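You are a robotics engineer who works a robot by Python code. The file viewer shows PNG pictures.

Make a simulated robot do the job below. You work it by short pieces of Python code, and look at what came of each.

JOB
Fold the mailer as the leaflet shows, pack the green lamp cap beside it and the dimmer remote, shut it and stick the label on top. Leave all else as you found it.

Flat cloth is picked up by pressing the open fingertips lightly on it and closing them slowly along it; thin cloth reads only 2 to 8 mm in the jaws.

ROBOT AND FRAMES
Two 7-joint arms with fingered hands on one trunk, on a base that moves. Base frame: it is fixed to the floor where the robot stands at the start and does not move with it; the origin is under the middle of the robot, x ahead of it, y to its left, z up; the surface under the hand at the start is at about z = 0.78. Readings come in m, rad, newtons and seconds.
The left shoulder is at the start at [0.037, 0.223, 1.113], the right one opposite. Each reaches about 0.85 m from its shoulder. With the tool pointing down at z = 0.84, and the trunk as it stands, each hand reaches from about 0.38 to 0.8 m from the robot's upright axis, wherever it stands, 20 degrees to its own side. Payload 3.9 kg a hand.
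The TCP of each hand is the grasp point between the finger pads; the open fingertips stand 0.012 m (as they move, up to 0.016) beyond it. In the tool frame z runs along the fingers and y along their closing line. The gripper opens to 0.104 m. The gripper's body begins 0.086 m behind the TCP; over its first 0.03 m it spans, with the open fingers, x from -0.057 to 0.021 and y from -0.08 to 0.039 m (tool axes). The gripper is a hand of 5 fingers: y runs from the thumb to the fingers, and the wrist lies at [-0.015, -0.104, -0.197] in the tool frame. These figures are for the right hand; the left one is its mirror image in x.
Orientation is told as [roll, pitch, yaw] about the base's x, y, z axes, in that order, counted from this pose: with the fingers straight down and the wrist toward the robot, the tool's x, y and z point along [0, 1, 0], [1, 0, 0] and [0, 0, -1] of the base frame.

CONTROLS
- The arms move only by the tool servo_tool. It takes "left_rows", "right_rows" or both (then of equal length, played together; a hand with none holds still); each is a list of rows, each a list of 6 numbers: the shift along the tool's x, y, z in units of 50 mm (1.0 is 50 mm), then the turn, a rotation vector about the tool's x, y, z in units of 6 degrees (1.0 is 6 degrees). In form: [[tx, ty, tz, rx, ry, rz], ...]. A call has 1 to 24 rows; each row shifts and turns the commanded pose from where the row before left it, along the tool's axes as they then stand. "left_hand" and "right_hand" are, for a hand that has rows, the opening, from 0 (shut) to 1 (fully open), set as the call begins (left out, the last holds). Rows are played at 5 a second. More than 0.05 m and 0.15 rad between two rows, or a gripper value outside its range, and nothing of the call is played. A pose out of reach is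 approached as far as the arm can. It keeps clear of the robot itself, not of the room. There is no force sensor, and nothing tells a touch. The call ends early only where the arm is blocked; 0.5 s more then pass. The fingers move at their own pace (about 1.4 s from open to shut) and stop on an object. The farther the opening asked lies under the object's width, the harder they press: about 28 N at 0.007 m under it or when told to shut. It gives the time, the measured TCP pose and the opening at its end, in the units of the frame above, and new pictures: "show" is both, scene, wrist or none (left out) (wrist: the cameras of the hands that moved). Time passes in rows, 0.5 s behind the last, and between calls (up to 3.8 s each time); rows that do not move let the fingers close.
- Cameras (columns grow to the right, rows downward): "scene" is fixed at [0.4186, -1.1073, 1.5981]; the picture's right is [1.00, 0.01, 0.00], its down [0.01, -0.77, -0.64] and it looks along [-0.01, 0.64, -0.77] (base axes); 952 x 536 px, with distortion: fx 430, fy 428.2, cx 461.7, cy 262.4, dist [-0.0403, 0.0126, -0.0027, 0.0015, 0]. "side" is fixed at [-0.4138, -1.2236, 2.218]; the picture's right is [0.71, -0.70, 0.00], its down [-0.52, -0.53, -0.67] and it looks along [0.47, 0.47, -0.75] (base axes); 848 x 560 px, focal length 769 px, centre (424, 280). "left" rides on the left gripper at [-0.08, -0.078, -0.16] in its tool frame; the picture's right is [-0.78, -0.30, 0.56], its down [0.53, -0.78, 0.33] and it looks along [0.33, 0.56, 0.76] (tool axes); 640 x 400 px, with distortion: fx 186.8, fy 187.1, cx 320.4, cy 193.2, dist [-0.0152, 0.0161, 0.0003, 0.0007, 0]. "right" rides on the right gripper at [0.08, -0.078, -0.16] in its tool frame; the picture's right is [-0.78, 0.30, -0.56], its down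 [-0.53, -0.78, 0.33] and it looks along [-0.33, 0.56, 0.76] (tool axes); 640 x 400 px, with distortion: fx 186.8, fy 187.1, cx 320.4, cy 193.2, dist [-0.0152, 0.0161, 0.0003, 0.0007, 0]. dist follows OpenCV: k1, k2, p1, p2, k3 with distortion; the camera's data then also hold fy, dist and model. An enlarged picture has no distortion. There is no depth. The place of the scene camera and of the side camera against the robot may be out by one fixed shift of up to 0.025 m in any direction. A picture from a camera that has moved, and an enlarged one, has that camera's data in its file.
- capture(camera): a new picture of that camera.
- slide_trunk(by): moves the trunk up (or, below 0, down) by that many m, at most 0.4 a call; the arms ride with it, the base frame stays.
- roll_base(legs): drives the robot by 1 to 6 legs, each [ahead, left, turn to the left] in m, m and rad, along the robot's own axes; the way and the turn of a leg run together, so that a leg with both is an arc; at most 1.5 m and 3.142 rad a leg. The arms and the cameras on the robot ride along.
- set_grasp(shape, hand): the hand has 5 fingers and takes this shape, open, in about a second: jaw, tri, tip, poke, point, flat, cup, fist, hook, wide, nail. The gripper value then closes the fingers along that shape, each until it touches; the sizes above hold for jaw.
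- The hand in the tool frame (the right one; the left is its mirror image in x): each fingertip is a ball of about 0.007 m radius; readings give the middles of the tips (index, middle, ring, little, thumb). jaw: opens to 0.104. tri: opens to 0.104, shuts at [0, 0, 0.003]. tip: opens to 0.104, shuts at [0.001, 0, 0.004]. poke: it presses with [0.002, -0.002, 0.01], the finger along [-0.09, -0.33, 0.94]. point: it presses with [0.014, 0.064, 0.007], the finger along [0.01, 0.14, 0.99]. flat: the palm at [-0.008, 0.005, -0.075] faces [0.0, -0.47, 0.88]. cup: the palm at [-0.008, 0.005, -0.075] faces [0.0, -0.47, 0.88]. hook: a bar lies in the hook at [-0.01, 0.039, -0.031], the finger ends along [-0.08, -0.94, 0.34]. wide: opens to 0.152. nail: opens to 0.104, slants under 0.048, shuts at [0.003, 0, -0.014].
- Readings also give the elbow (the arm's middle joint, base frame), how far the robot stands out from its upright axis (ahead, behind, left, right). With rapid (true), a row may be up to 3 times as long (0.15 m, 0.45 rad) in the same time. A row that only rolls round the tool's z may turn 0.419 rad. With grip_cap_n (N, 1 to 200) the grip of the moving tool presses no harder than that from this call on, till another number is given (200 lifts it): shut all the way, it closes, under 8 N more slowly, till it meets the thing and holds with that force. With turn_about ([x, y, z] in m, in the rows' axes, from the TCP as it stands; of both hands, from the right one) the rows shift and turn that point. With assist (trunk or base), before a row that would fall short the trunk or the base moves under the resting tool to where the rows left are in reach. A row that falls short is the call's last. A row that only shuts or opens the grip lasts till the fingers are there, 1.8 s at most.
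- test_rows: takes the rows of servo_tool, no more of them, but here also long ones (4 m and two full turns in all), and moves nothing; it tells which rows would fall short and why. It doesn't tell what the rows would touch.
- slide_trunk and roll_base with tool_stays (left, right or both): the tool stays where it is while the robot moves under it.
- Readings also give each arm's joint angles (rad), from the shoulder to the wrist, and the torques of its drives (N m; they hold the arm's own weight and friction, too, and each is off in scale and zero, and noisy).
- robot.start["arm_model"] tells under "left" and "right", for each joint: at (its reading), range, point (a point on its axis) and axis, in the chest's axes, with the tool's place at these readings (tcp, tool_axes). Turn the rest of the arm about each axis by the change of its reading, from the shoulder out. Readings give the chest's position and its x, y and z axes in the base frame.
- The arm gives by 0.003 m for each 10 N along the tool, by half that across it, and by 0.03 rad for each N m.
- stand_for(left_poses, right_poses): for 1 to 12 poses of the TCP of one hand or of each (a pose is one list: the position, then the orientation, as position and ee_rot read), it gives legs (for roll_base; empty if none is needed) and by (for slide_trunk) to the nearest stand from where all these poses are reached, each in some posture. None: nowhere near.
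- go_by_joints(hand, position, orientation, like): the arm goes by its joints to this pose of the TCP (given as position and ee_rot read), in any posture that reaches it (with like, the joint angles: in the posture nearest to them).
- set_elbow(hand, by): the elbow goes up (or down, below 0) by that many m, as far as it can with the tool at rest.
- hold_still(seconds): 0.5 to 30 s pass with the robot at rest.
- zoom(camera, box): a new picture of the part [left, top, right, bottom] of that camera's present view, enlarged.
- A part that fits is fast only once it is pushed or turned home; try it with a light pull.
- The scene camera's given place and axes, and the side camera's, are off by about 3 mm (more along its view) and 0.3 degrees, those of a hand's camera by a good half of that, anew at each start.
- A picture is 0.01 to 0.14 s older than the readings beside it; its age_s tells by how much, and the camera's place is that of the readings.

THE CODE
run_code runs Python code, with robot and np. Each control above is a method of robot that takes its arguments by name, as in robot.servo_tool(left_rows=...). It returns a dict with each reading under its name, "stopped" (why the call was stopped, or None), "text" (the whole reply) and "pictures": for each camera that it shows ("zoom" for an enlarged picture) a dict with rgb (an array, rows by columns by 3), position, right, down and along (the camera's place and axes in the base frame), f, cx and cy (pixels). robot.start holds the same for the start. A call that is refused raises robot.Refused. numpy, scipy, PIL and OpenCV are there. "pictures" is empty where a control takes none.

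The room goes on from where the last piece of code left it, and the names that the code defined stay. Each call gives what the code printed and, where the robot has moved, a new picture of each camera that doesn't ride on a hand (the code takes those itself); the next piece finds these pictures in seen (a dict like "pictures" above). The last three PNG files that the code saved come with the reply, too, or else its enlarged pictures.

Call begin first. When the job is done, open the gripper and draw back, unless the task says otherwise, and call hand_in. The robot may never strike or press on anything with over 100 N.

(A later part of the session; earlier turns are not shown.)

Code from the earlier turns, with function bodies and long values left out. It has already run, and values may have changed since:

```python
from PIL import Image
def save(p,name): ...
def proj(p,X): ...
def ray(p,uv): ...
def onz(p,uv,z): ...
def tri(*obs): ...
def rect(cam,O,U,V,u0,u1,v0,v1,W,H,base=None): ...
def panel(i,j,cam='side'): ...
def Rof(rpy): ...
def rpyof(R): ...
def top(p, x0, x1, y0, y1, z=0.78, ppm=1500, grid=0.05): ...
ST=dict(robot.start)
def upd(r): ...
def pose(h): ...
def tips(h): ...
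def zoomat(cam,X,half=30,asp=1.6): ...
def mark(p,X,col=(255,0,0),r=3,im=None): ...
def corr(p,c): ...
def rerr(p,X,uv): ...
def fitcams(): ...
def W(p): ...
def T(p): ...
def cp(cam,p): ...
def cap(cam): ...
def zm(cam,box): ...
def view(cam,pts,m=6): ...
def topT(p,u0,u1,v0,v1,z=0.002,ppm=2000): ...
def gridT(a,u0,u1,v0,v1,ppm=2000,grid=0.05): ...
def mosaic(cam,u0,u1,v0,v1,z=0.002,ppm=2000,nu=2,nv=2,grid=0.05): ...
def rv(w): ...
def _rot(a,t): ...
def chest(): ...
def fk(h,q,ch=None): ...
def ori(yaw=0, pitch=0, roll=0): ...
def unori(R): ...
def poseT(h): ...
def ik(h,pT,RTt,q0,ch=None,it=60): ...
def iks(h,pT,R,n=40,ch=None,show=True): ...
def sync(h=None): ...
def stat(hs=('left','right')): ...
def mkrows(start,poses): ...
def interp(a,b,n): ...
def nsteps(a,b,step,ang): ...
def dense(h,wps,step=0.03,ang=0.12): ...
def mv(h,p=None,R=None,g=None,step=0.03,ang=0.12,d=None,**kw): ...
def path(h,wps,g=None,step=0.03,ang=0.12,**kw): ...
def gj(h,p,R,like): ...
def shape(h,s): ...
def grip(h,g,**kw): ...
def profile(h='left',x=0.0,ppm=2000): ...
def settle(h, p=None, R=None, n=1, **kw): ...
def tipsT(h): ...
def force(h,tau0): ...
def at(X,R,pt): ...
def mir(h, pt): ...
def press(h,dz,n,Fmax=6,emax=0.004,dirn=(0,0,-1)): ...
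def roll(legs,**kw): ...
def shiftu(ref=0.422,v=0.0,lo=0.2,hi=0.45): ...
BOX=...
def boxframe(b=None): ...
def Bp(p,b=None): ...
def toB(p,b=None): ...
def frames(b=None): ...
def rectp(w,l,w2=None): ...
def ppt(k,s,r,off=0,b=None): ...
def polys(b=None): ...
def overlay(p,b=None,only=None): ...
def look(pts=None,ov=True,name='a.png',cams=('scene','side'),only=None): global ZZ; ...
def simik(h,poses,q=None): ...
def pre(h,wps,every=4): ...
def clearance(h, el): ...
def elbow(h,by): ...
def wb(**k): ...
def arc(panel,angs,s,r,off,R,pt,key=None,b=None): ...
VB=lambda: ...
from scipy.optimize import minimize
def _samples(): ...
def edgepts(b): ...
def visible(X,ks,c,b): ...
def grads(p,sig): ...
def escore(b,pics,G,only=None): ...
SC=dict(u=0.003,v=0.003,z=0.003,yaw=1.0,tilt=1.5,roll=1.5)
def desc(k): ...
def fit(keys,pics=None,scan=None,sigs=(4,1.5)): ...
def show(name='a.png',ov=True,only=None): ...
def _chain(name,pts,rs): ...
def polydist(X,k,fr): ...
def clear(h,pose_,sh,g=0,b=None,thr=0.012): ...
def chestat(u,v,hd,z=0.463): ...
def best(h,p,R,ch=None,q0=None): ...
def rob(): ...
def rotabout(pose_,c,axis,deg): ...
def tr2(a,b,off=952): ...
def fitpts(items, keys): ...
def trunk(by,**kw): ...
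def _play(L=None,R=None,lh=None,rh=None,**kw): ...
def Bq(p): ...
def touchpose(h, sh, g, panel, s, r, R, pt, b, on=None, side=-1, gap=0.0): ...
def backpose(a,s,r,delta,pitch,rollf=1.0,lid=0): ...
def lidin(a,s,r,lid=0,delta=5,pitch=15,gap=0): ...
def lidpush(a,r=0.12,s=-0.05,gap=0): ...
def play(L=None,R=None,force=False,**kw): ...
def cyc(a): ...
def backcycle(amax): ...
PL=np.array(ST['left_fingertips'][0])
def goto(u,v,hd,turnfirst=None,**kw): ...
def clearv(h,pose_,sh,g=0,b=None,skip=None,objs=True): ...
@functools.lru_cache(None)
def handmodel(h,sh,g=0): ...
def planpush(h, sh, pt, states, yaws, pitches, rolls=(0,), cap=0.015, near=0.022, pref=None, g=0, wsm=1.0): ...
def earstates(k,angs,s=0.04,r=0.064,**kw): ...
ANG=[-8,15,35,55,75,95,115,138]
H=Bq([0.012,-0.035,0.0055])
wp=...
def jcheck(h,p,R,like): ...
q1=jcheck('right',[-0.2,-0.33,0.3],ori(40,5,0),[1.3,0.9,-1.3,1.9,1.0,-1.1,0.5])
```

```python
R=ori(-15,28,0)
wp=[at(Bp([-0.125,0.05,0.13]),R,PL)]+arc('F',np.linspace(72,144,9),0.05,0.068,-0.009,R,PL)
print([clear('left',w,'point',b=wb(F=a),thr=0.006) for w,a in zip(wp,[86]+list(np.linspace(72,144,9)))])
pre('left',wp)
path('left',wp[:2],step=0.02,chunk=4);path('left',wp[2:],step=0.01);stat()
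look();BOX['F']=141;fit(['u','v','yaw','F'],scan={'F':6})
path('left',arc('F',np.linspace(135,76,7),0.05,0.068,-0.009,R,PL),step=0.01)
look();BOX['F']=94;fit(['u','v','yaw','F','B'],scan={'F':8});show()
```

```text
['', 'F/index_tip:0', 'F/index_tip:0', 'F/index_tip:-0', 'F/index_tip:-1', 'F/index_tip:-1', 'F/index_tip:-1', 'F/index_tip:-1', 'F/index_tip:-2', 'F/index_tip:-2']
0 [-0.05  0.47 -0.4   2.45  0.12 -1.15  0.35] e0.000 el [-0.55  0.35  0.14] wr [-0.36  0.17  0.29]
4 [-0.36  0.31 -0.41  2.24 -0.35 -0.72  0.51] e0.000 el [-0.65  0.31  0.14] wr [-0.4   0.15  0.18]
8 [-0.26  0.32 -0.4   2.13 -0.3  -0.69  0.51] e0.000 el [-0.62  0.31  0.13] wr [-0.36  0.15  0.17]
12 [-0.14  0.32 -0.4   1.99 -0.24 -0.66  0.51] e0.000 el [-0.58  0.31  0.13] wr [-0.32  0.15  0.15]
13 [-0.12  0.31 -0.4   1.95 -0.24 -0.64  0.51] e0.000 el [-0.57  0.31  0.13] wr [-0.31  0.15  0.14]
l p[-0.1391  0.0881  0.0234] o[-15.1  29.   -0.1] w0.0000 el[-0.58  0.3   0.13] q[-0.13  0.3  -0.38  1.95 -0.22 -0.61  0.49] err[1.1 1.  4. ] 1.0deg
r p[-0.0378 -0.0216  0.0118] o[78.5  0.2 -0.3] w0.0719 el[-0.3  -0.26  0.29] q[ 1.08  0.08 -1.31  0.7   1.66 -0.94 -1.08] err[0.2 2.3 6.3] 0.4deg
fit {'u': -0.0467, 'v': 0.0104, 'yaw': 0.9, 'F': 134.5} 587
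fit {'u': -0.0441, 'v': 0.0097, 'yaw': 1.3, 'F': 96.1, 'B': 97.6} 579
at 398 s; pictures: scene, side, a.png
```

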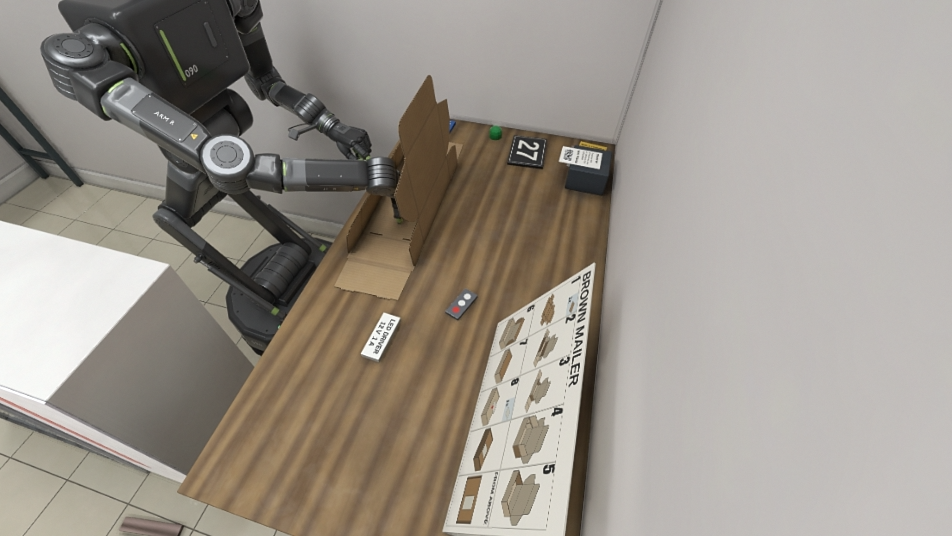

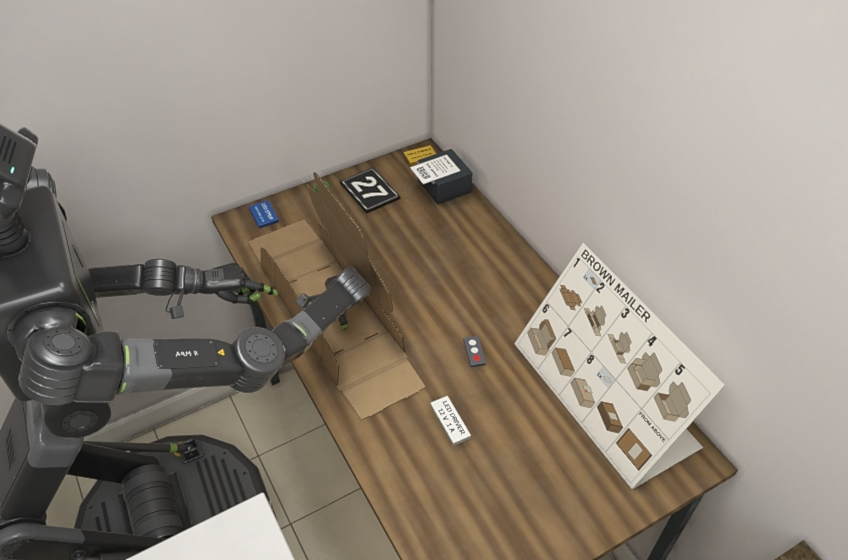

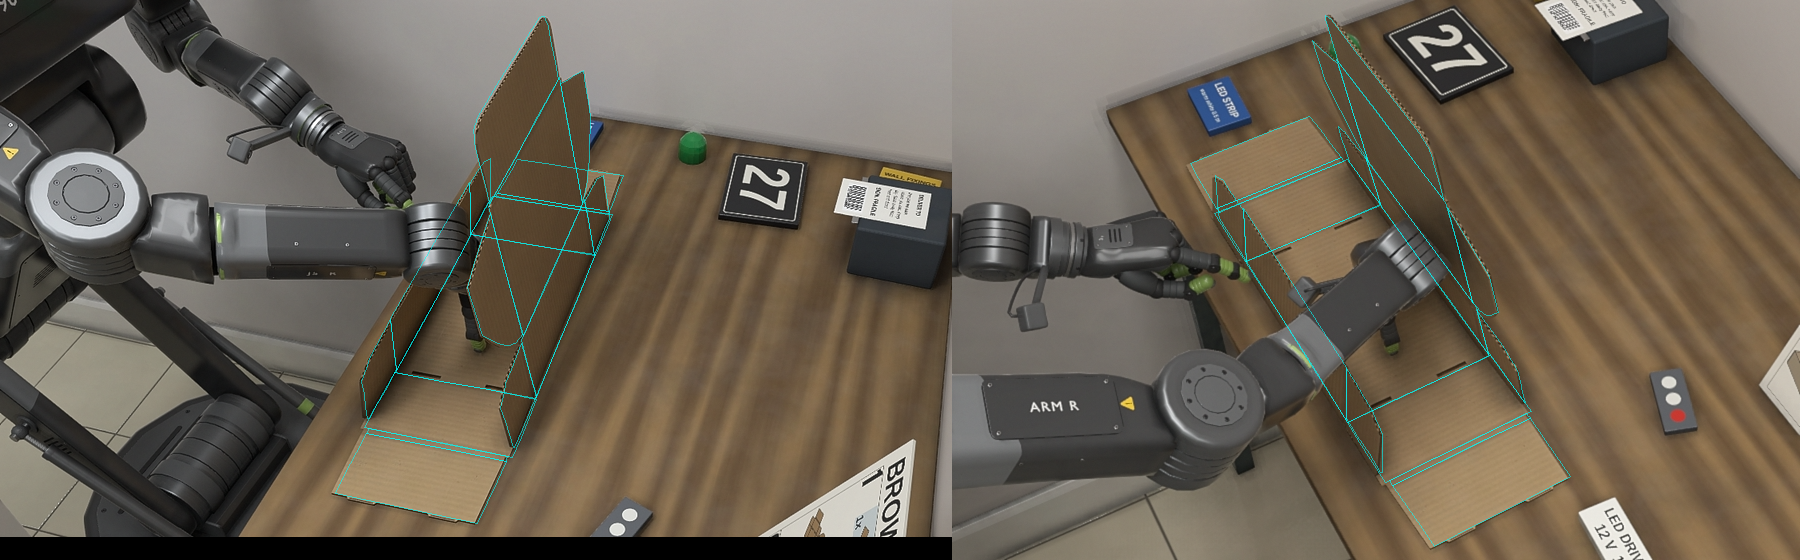

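```python
def fitpose(extra=(),n=4):
    # multi-start fit of planar pose
    G=[grads(p,1.5) for p in ZZ.values()];b0=dict(BOX);res=[]
    for du,dv,dy in [(0,0,0),(-0.004,0,0),(0.004,0,0),(0,0.004,0),(0,-0.004,0)][:n+1]:
        keys=['u','v','yaw']+list(extra);x0=np.array([b0[k] for k in keys],float);x0[:3]+=[du,dv,dy];sc=np.array([SC.get(k,3.0) for k in keys])*0.6
        f=lambda x:-escore(wb(**dict(zip(keys,x0+x*sc))),list(ZZ.values()),G)
        r=minimize(f,np.zeros(len(keys)),method='Nelder-Mead',options=dict(initial_simplex=np.vstack([np.zeros(len(keys)),np.eye(len(keys))]),maxfev=50*len(keys),xatol=0.05,fatol=0.1))
        res.append((r.fun,x0+r.x*sc))
    f,x=min(res,key=lambda t:t[0]);BOX.update({k:float(v) for k,v in zip(keys,x)});print('pose',{k:round(BOX[k],4 if k in('u','v','z') else 1) for k in keys},round(-f))
fitpose(['F','B'])
def earpath(k,angs,oris,pt,s=0.04,r=0.064,**kw):
    out=[]
    for a in angs:
        o=[np.interp(a,ANG,[g[i] for g in oris]) for i in range(3)]
        out.append(at(ppt(k,s,r,-0.009,wb(**{k:a},**kw)),ori(*o),pt))
    return out
oF=[(-20,30,0),(-30,30,0),(-40,30,0),(-48,30,0),(-56,30,0),(-64,30,0),(-72,28,0),(-82,26,0)]
angs=np.r_[-10,np.arange(0,141,10)]
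wp=earpath('eFL',angs,oF,PL,F=93)
print([clear('left',w,'point',b=wb(eFL=a,F=93),thr=0.008) for w,a in zip(wp,angs)])
pre('left',wp)
```

```text
pose {'u': -0.0497, 'v': 0.0095, 'yaw': 1.4, 'F': 99.9, 'B': 96.2} 704
['eFL/index_tip:-1', 'eFL/index_tip:-0', 'eFL/index_tip:-0', 'eFL/index_tip:-0', 'eFL/index_tip:-0', 'eFL/index_tip:-0', 'eFL/index_tip:-0', 'eFL/index_tip:0', 'eFL/index_tip:0', 'eFL/index_tip:0', 'eFL/index_tip:0', 'eFL/index_tip:1', 'eFL/index_tip:1', 'eFL/index_tip:1', 'eFL/index_tip:1', 'eFL/index_tip:1']
0 [-0.36  0.39 -0.32  2.14 -0.24 -0.58  0.51] e0.000 el [-0.64  0.34  0.15] wr [-0.38  0.18  0.15]
4 [-0.48  0.73 -0.14  2.   -0.02 -0.21  0.61] e0.000 el [-0.64  0.43  0.21] wr [-0.38  0.31  0.13]
8 [ 0.03  1.1  -0.68  1.72  0.16  0.12  0.73] e0.000 el [-0.52  0.49  0.28] wr [-0.29  0.37  0.13]
12 [ 0.64  1.06 -1.27  1.4  -0.08  0.46  1.04] e0.000 el [-0.43  0.48  0.3 ] wr [-0.2   0.38  0.13]
16 [ 0.88  0.89 -1.46  1.15 -0.28  0.74  1.18] e0.000 el [-0.37  0.44  0.3 ] wr [-0.13  0.36  0.13]
19 [ 0.99  0.78 -1.55  1.03 -0.38  0.91  1.22] e0.000 el [-0.34  0.41  0.3 ] wr [-0.09  0.33  0.14]
at 398 s; pictures: none, as the robot has not moved
```

```python
BOX['F']=96
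oF=[(-8,22,0),(-15,22,0),(-25,22,0),(-35,22,0),(-45,22,0),(-55,22,0),(-65,22,0),(-78,22,0)]
angs=np.r_[-14,np.arange(0,141,10)]
wp=earpath('eFL',angs,oF,PL,s=0.045,F=94)
nm_,P_,r_=handmodel('left','point',0);tm=np.linalg.norm(P_-PL,axis=1)<0.022
print([round(1000*clearv('left',w,'point',0,wb(eFL=a,F=94),{'eFL':tm})) for w,a in zip(wp,angs)])
mv('left',d=[-0.01,0,0]);path('left',wp[:1],chunk=3);elbow('left',-0.05)
path('left',wp[1:10],step=0.012,chunk=4);stat(['left'])
BOX['eFL']=80
VL=lambda:[Bp([u,v,z]) for u in(-0.13,0.12) for v in(0.0,0.3) for z in(0,0.1)]
look(VL());fit(['eFL','F'],scan={'eFL':15});show()
```

```text
[18, 20, 20, 21, 21, 21, 20, 20, 19, 18, 17, 16, 15, 13, 12, 10]
tuck left [-0.65  0.37  0.18] -> [-0.68  0.31  0.15]
None
l p[-0.2163  0.2196  0.0264] o[-7.9 22.3 -0.3] w0.0000 el[-0.68  0.27  0.14] q[-0.47  0.15  0.14  2.18  0.32 -0.69 -0.14] err[1.  0.4 1.7] 0.5deg
tuck left [-0.62  0.36  0.16] -> [-0.63  0.32  0.14]
tuck left [-0.56  0.38  0.16] -> [-0.56  0.33  0.14]
l p[-0.1013  0.212   0.0222] o[-47.8  22.6   0.3] w0.0000 el[-0.51  0.35  0.15] q[ 0.07  0.45  0.07  1.6   1.27 -1.   -1.02] err[2.6 0.5 3.5] 0.7deg
fit {'eFL': 69.6, 'F': 94.6} -96
at 411 s; pictures: scene, side, a.png
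```

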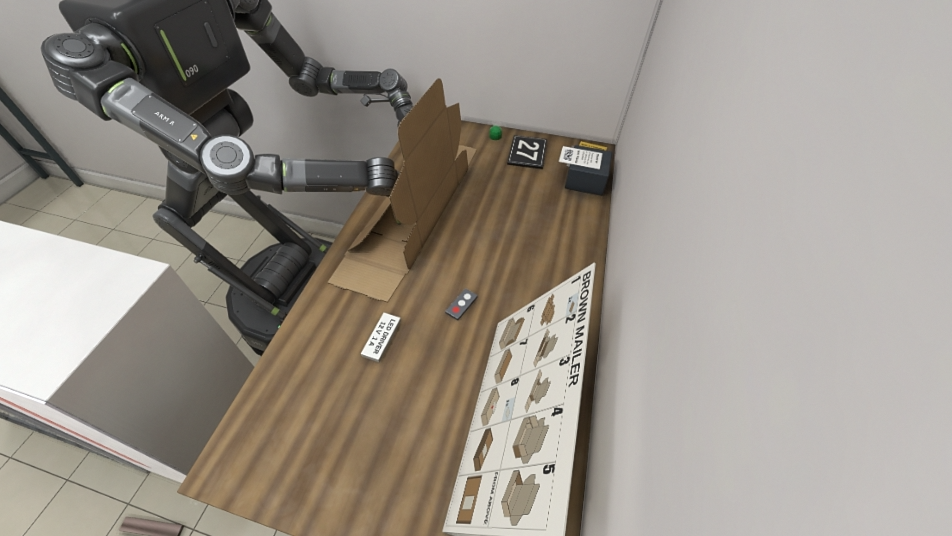

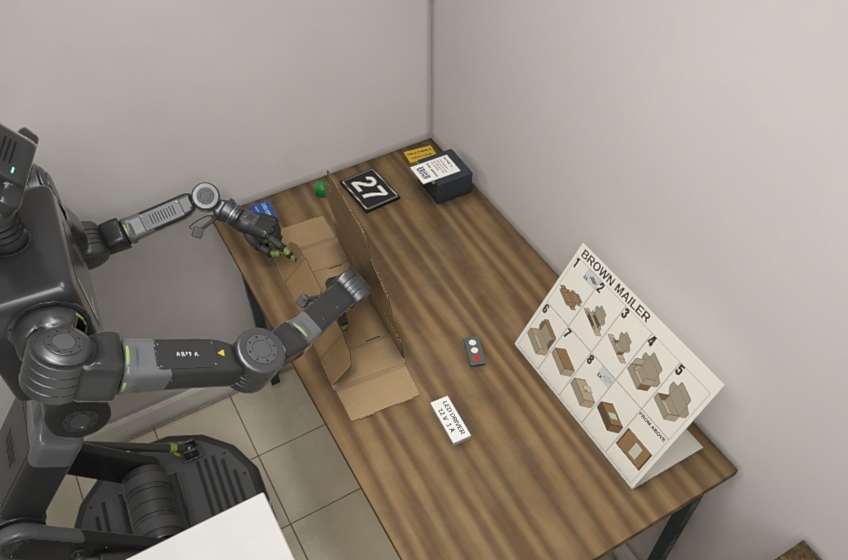

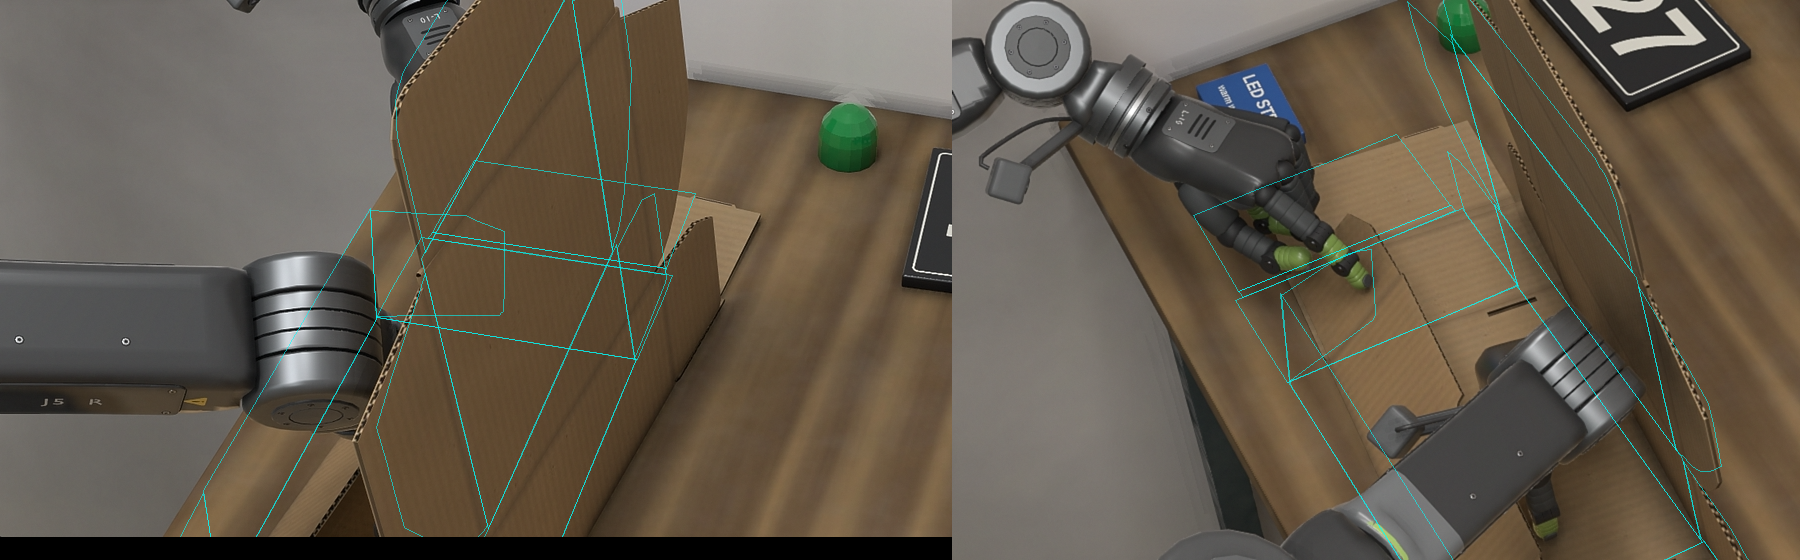

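```python
path('left',wp[8::-1],step=0.02,chunk=4);mv('left',d=[-0.015,0.01,0])
BOX.update(eFL=0,F=97,yaw=-4,u=-0.048,v=0.005)
look(ov=False);fit(['u','v','yaw'],scan={'yaw':6},sigs=(8,4));fitpose(['F','B','eFL']);show()
```

```text
fit {'u': -0.0323, 'v': 0.001, 'yaw': -5.2} 522
pose {'u': -0.0344, 'v': 0.0065, 'yaw': -5.0, 'F': 102.8, 'B': 96.5, 'eFL': 1.0} 680
at 415 s; pictures: scene, side, a.png
```

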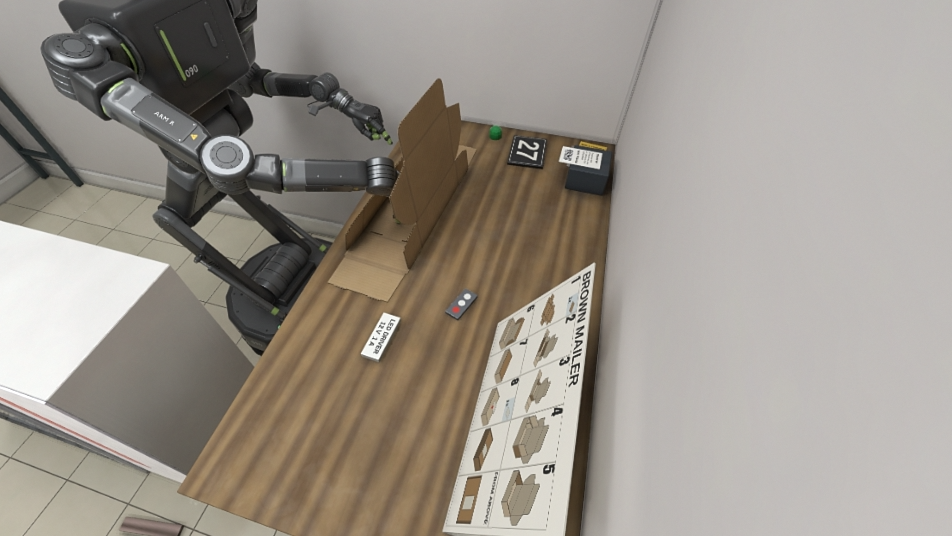

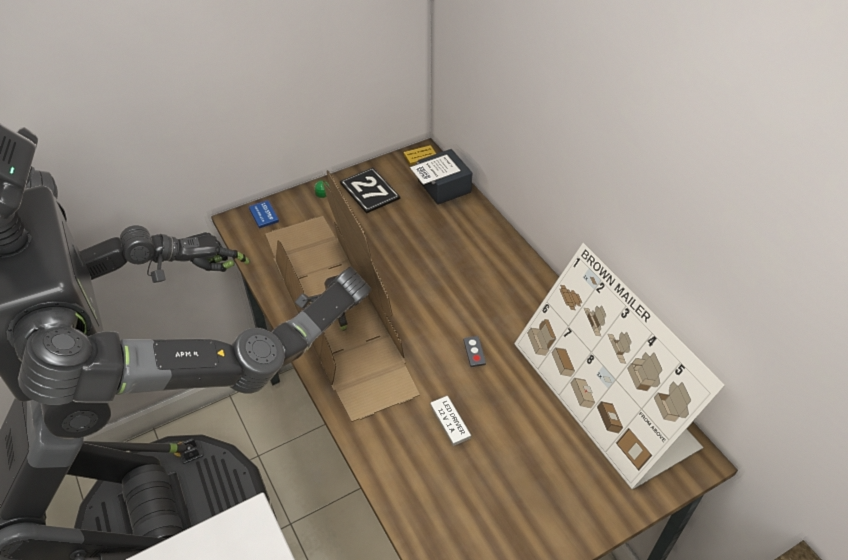

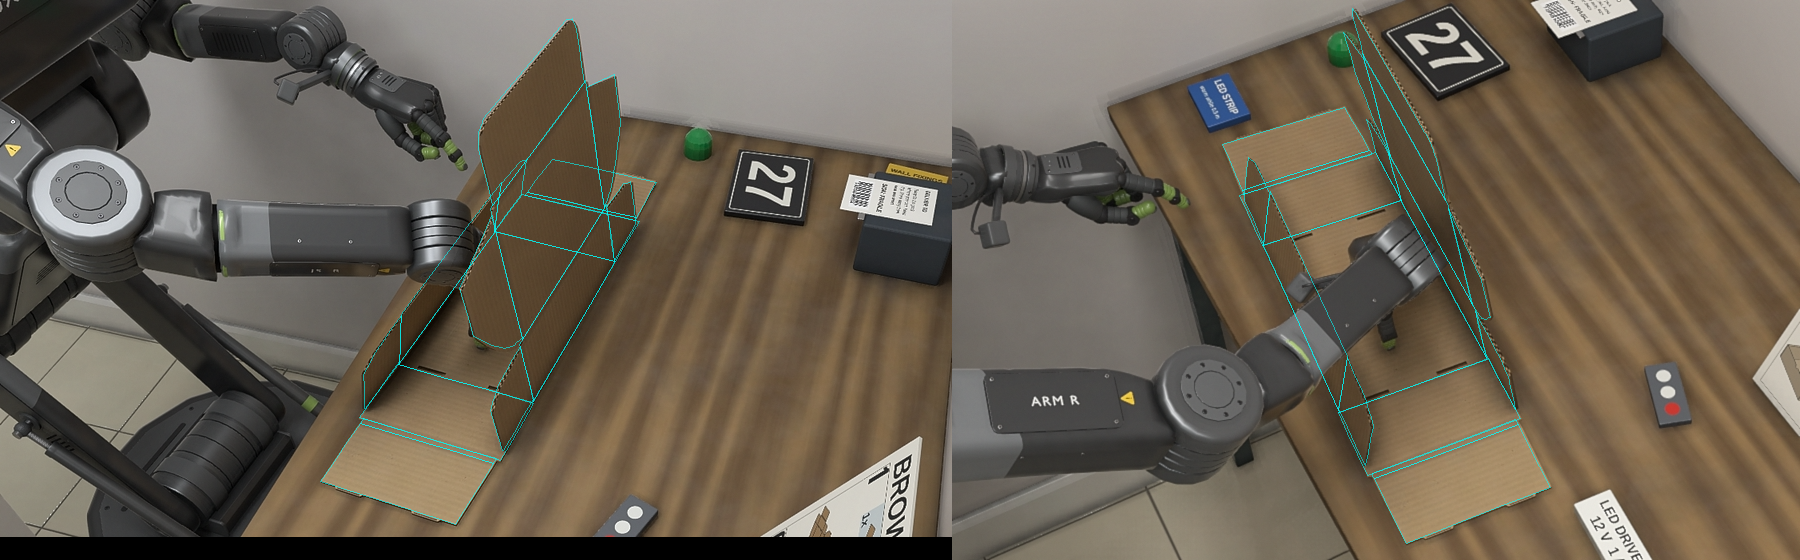

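```python
zl=view('left',[Bp([-0.1,0.11,0]),Bp([-0.07,0.23,0.03]),Bp([-0.1,0.23,0])],4)
zs=view('scene',[Bp([-0.1,-0.225,0]),Bp([-0.06,-0.12,0.02])],3)
zs2=view('scene',[Bp([0.1,-0.225,0]),Bp([0.06,-0.12,0.02])],3)
save(zl,'a.png');Image.fromarray(np.hstack([zs['rgb'],zs2['rgb']])).save('b.png')
```

```text
Traceback (most recent call last):
  File "code75", line 2, in <module>
    zl=view('left',[Bp([-0.1,0.11,0]),Bp([-0.07,0.23,0.03]),Bp([-0.1,0.23,0])],4)
  File "code11", line 13, in view
    return zm(cam,[max(0,uv[:,0].min()-m),max(0,uv[:,1].min()-m),min(Wd,uv[:,0].max()+m),min(H,uv[:,1].max()+m)])
  File "code11", line 9, in zm
    def zm(cam,box): return cp(cam,robot.zoom(camera=cam,box=[int(b) for b in box])['pictures']['zoom'])
                                   ~~~~~~~~~~^^^^^^^^^^^^^^^^^^^^^^^^^^^^^^^^^^^^^^
Refused: 494 is not a number from 0 to 400
at 415 s; pictures: none, as the robot has not moved
```

```python
pl=cap('left');print(proj(pl,W([Bp([-0.0865,0.13,0]),Bp([-0.0865,0.21,0])])))
overlay(pl).save('a.png')
zs=view('scene',[Bp([-0.1,-0.225,0]),Bp([-0.06,-0.12,0.02])],3)
zs2=view('scene',[Bp([0.1,-0.225,0]),Bp([0.06,-0.12,0.02])],3)
Image.fromarray(np.hstack([zs['rgb'],zs2['rgb']])).save('b.png')
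```

```text
[[361.1754 151.8753]
 [320.9863 181.9758]]
at 415 s; pictures: a.png, b.png
```

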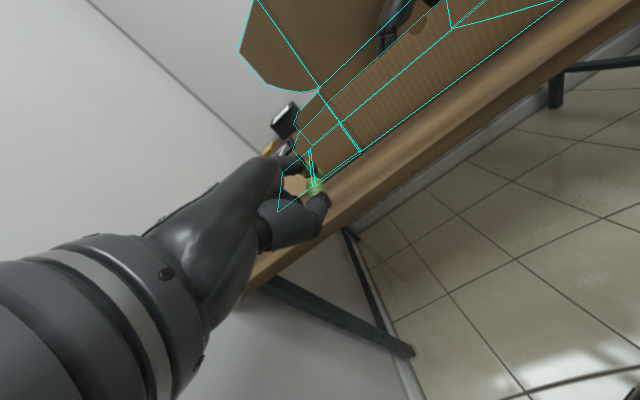

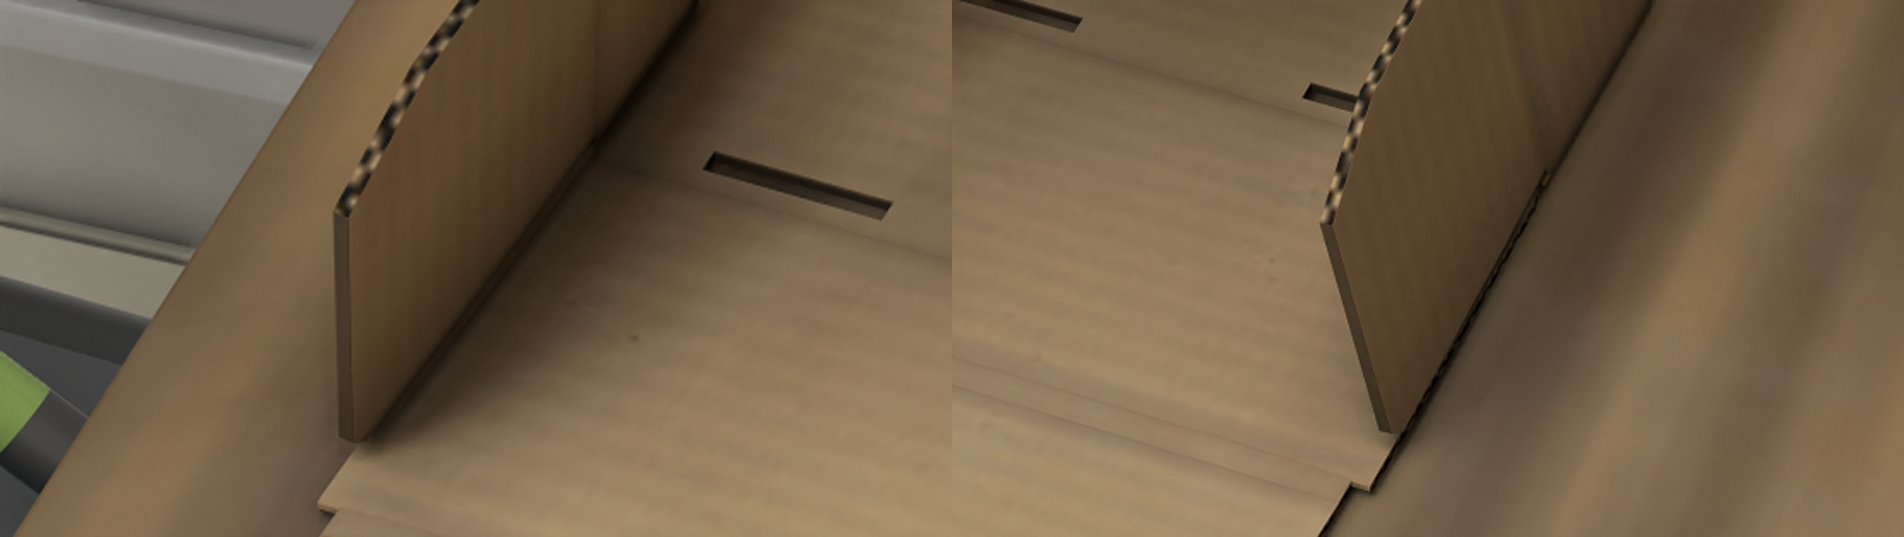

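```python
mv('right',d=[0,0,0.016],step=0.005)
Rh=ori(BOX['yaw']+90,0,0)
for ub in(-0.068,-0.072,-0.076): print(ub,clear('right',(Bq([ub,-0.025,0.012]),Rh),'jaw',0.7,b=wb(F=87,eFL=138),thr=0.012))
path('right',[(Bq([-0.025,-0.025,0.022]),Rh),(Bq([-0.073,-0.025,0.02]),Rh)],step=0.008)
look(ov=False);BOX['F']=88;fitpose(['F','B'],2)
mv('right',d=[0,0,-0.018],step=0.004);stat(['right'])
look(ov=False);fitpose(['F','B'],2);show()
```

```text
-0.068 base/middle_tip:-0 table/middle_tip:1 F/index:4
-0.072 base/middle_tip:-0 F/index:0 table/middle_tip:1
-0.076 F/index:-4 base/middle_tip:-0 table/middle_tip:1
pose {'u': -0.0344, 'v': 0.0065, 'yaw': -5.0, 'F': 83.9, 'B': 96.5} 700
r p[-0.1088 -0.0085  0.0115] o[84.9  0.3 -0.3] w0.0748 el[-0.32 -0.32  0.28] q[ 1.03  0.24 -1.39  1.12  1.57 -0.91 -0.9 ] err[0.5 3.5 9.5] 0.4deg
pose {'u': -0.0345, 'v': 0.0063, 'yaw': -5.1, 'F': 83.4, 'B': 96.5} 724
at 421 s; pictures: scene, side, a.png
```

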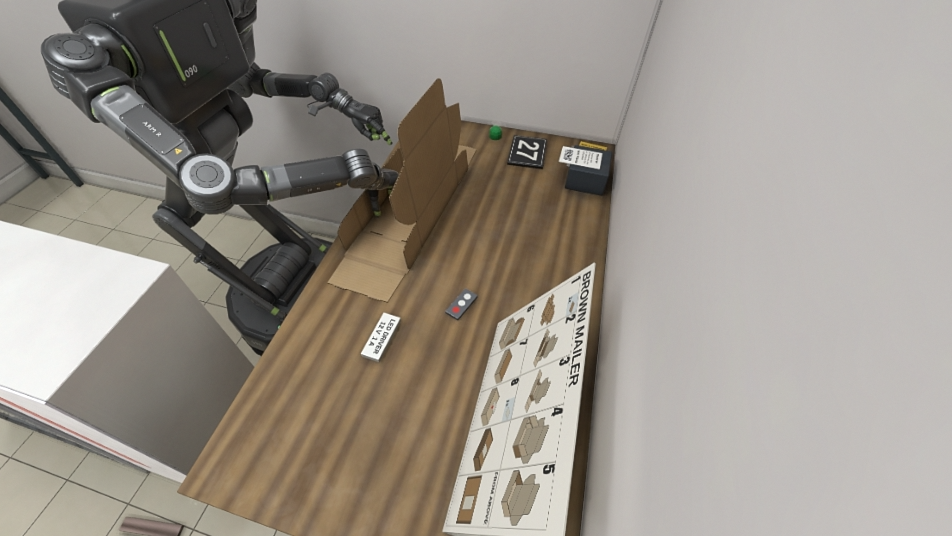

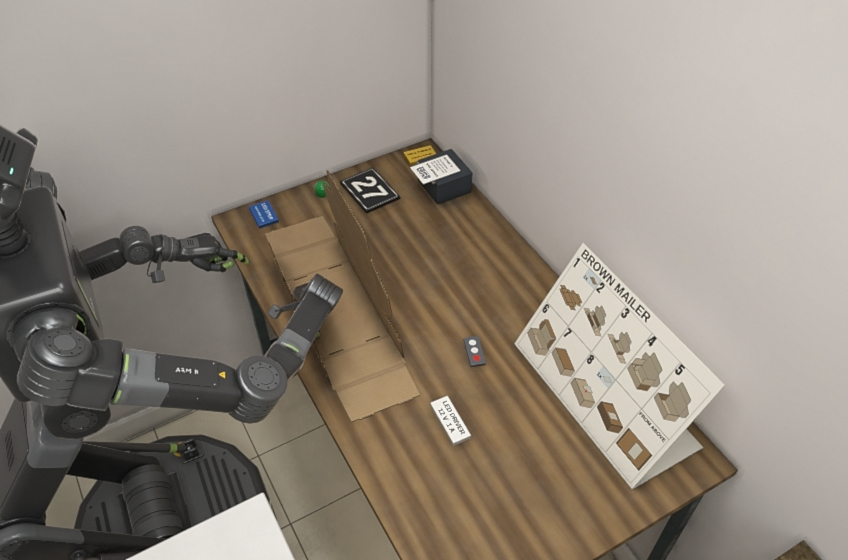

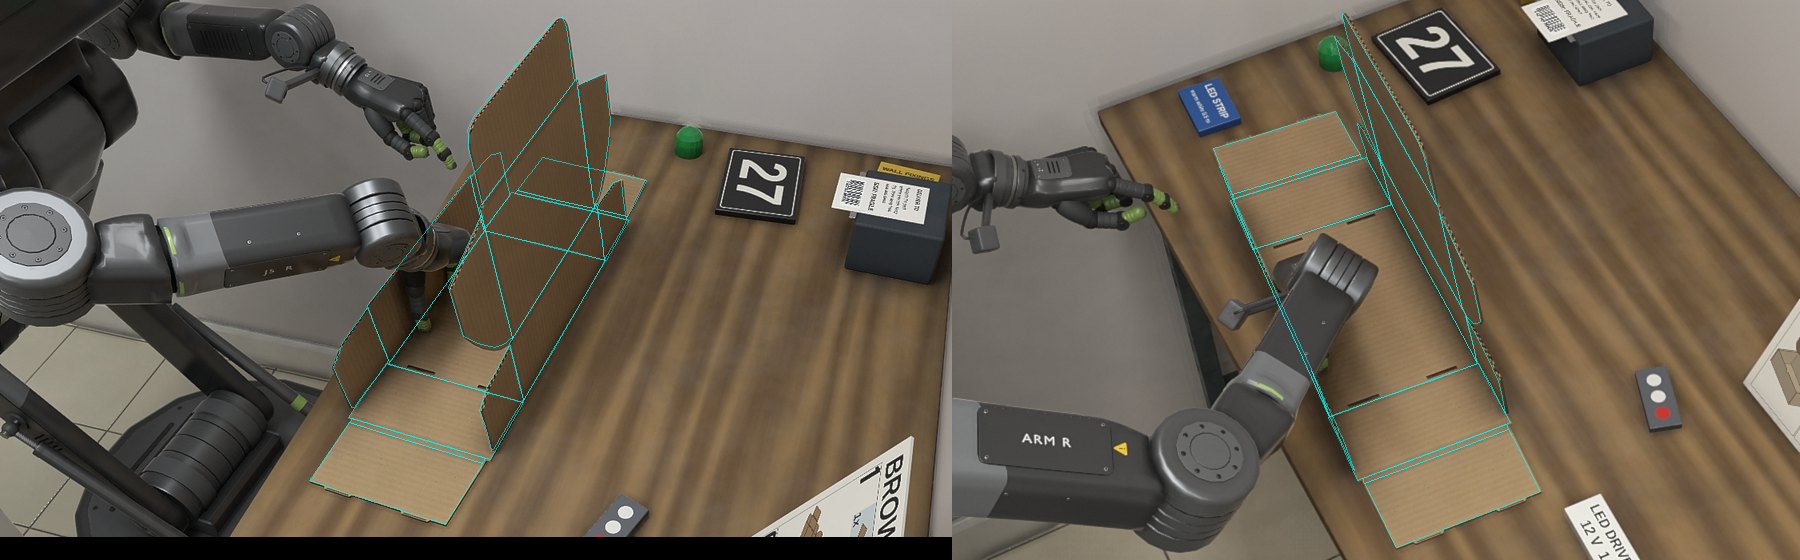

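```python
oF=[(-12,22,0),(-19,22,0),(-28,22,0),(-38,22,0),(-48,22,0),(-58,22,0),(-68,22,0),(-80,22,0)]
angs=np.r_[-14,np.arange(0,141,10)]
wp=earpath('eFL',angs,oF,PL,s=0.028,r=0.066)
print([round(1000*clearv('left',w,'point',0,wb(eFL=a),{'eFL':tm})) for w,a in zip(wp,angs)])
path('left',wp[:1],chunk=3)
path('left',wp[1:8],step=0.012,chunk=4);stat(['left'])
BOX['eFL']=55
look();fitpose(['eFL','F'],2);show()
```

```text
[14, 16, 18, 18, 18, 18, 18, 18, 18, 17, 16, 16, 15, 14, 12, 11]
tuck left [-0.6   0.37  0.16] -> [-0.6   0.32  0.13]
tuck left [-0.54  0.38  0.16] -> [-0.53  0.32  0.13]
l p[-0.0904  0.2272  0.0137] o[-40.6  22.6   0.2] w0.0961 el[-0.51  0.33  0.14] q[ 0.06  0.38  0.13  1.59  1.16 -0.97 -0.96] err[ 1.  -1.3  1.7] 0.6deg
pose {'u': -0.0346, 'v': 0.0063, 'yaw': -5.0, 'eFL': 61.5, 'F': 83.2} 690
at 431 s; pictures: scene, side, a.png
```

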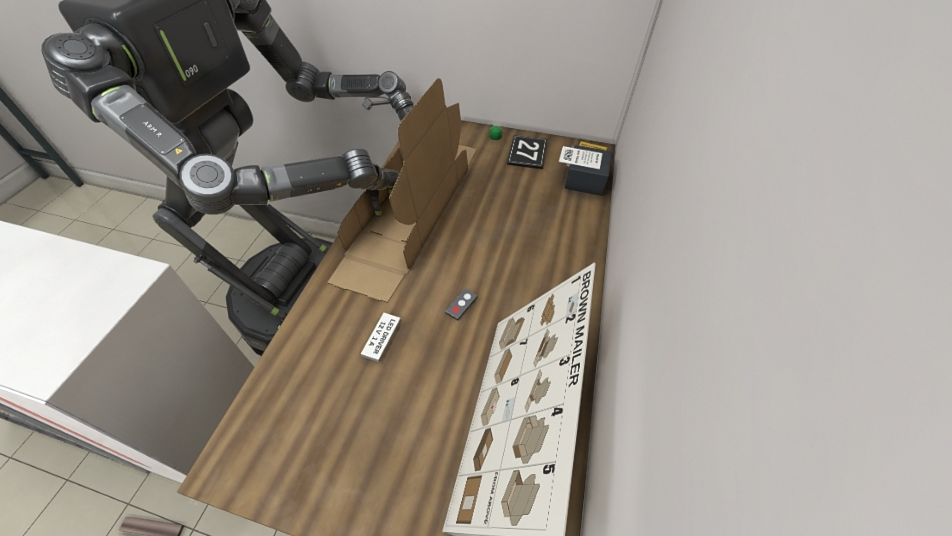

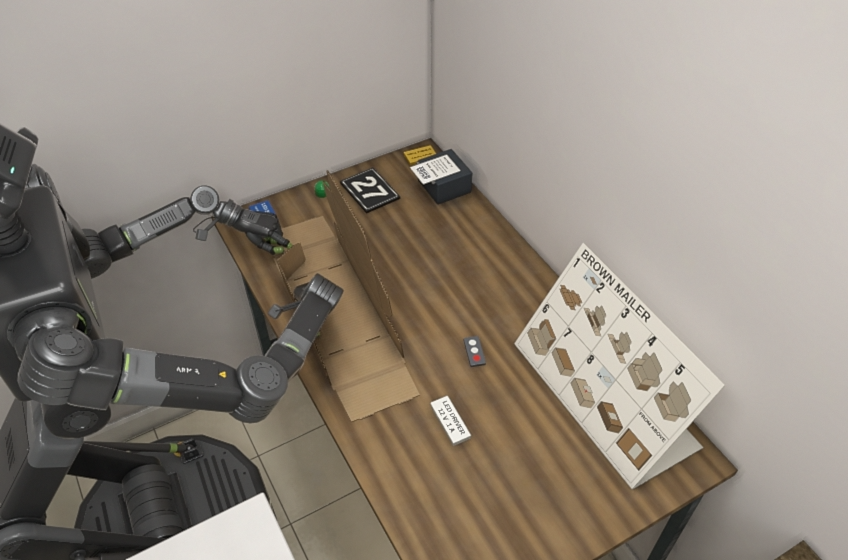

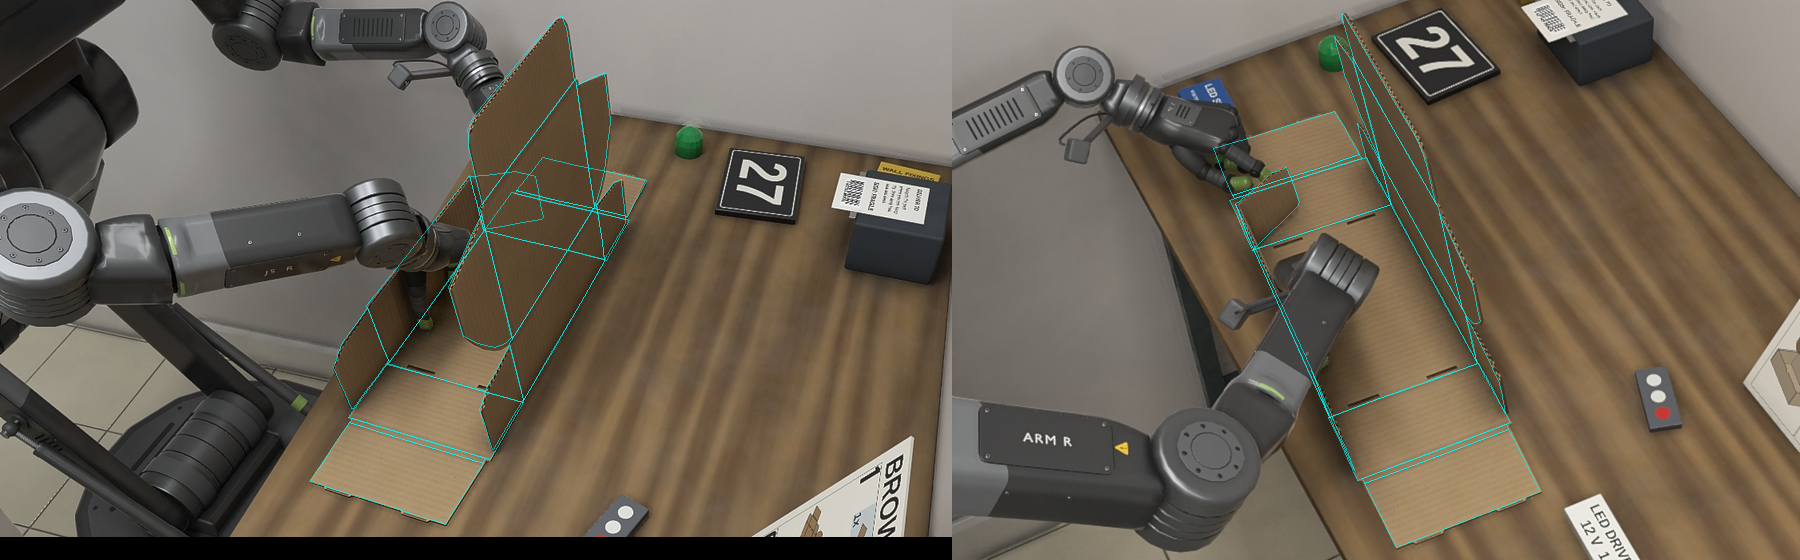

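```python
def fitang(k,c,wd,cams=('scene','side'),extra=()):
    BOX[k]=c;look(ov=False,cams=cams)
    G=[grads(p,1.5) for p in ZZ.values()];xs=c+np.arange(-wd,wd+.1,1.0)
    s=np.array([escore(wb(**{k:x}),list(ZZ.values()),G,desc(k)) for x in xs]);BOX[k]=float(xs[s.argmax()]);print(k,BOX[k],round(s.max(),1),round(np.median(s),1))
path('left',wp[8:],step=0.012,chunk=4);stat(['left'])
fitang('eFL',138,15);show('b.png')
path('left',earpath('eFL',np.arange(130,69,-15),oF,PL,s=0.028,r=0.066),step=0.015,chunk=4)
fitang('eFL',95,20);fitpose(['eFL','F'],0);show()
```

```text
l p[-0.0624  0.1551  0.013 ] o[-80.2  22.3   0.5] w0.0961 el[-0.38  0.31  0.19] q[ 0.53  0.38 -0.13  1.02  1.43 -1.41 -1.52] err[0.9 0.6 1.4] 0.6deg
eFL 144.0 18.0 12.4
eFL 94.0 20.6 11.3
pose {'u': -0.0346, 'v': 0.0069, 'yaw': -5.0, 'eFL': 95.0, 'F': 83.3} 691
at 439 s; pictures: scene, side, b.png, a.png
```

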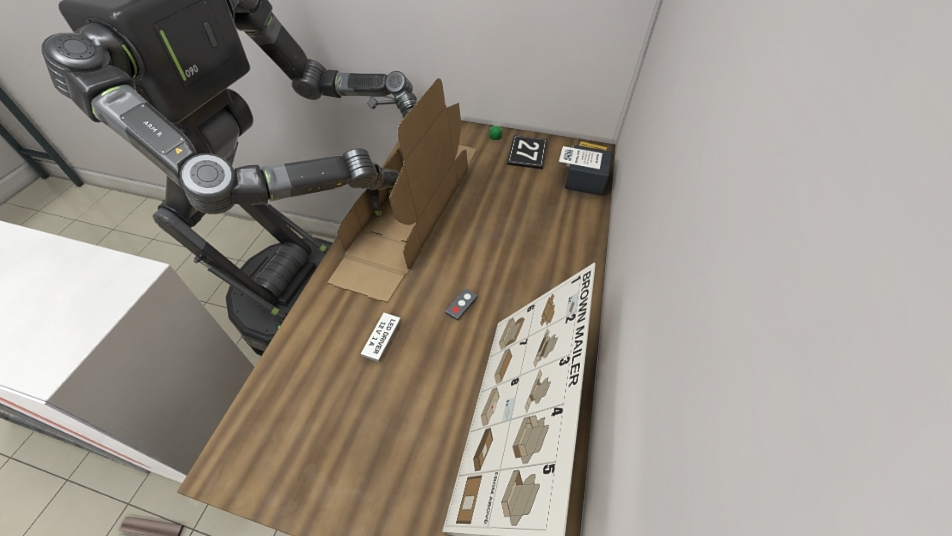

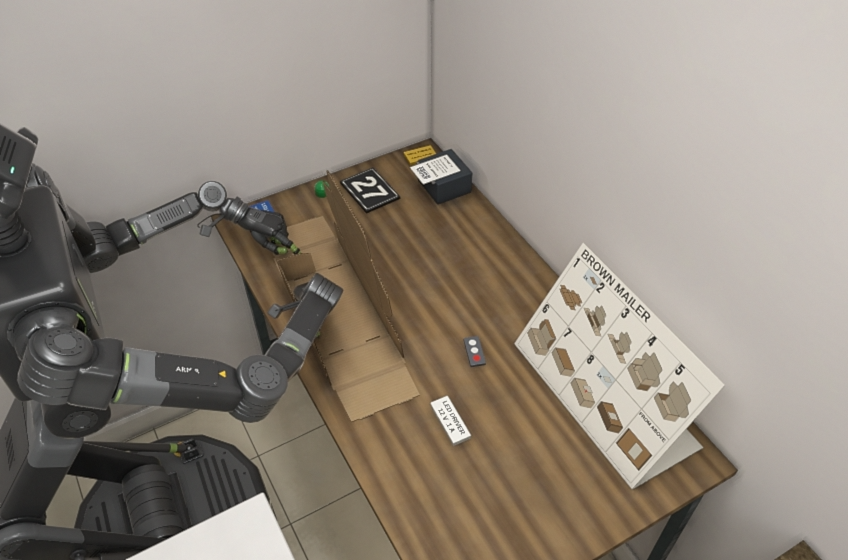

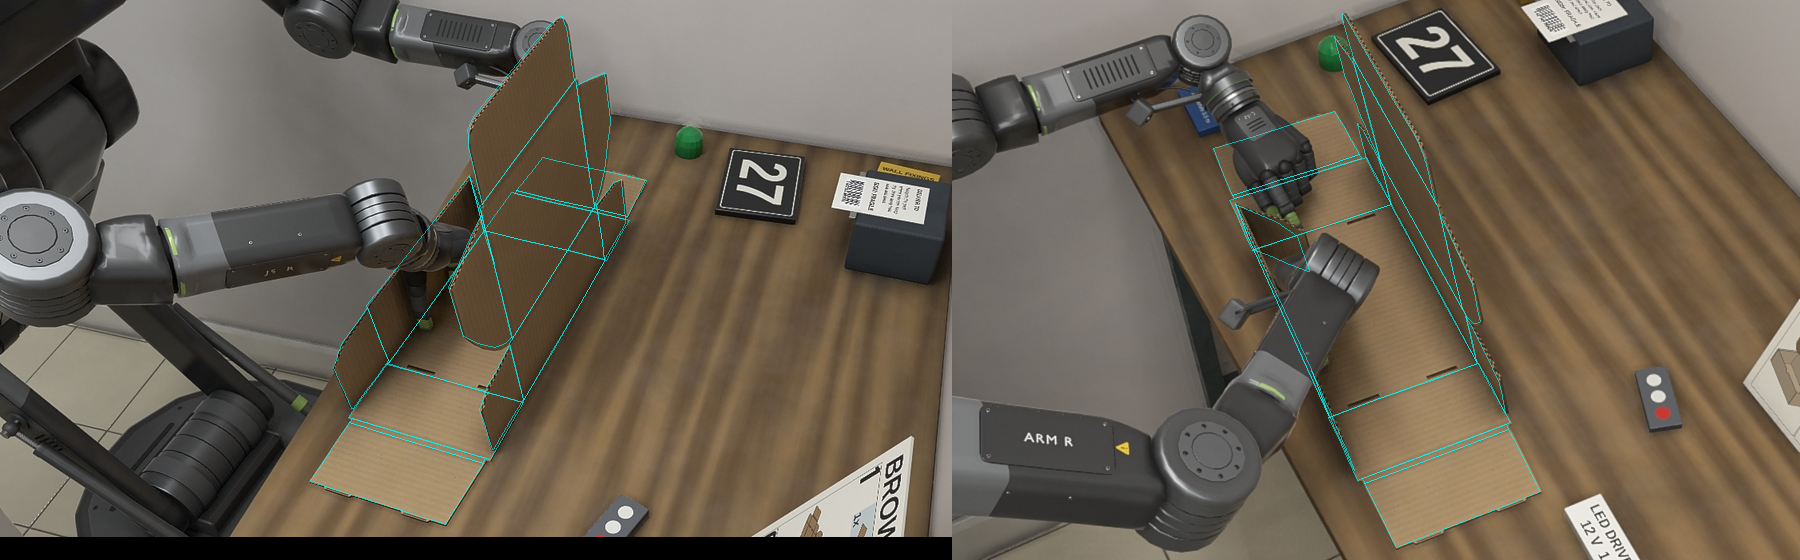

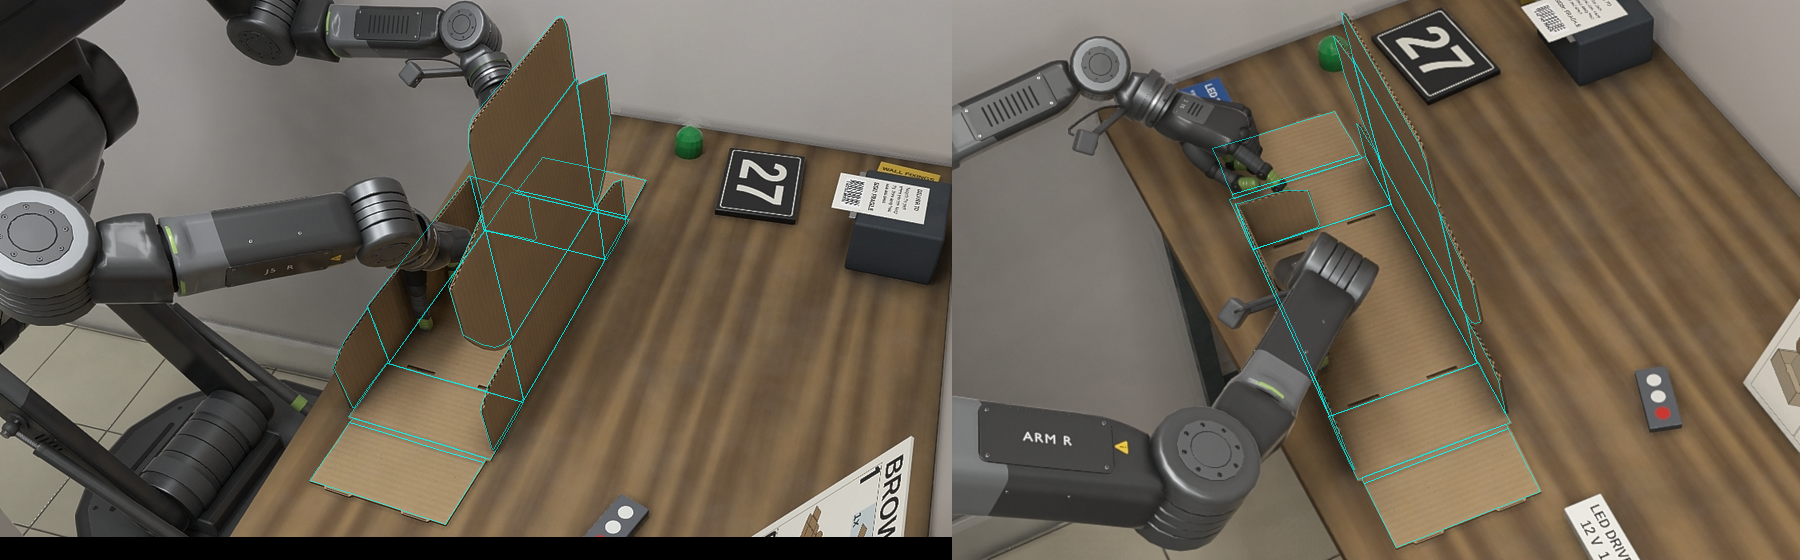

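```python
mv('left',d=[0.0,0.005,0.11],chunk=4);stat(['left'])
mv('right',d=[0,0,0.02],step=0.005)
mv('right',Bq([-0.01,-0.025,0.024]),step=0.01)
goto(-0.47,-0.03,-12,tool_stays='both');stat()
```

```text
l p[-0.0802  0.2255  0.1241] o[-45.7  22.5  -0.1] w0.0961 el[-0.48  0.37  0.16] q[ 0.19  0.51  0.12  1.76  1.2  -1.17 -0.74] err[ 2.  -0.5  1.2] 0.6deg
None robot at [-0.4721 -0.0272] -12.1
l p[-0.081   0.2254  0.124 ] o[-45.4  22.3  -0.1] w0.0961 el[-0.48  0.36  0.17] q[-0.39  0.46  0.58  2.17  1.34 -1.17 -0.76] err[ 1.2 -0.6  1.1] 0.4deg
r p[-0.0487 -0.0153  0.026 ] o[84.7  0.1  0.1] w0.0727 el[-0.24 -0.35  0.28] q[ 1.05  0.18 -1.48  1.29  1.5  -0.9  -0.74] err[-2.   1.9  2. ] 0.3deg
at 449 s; pictures: scene, side
```

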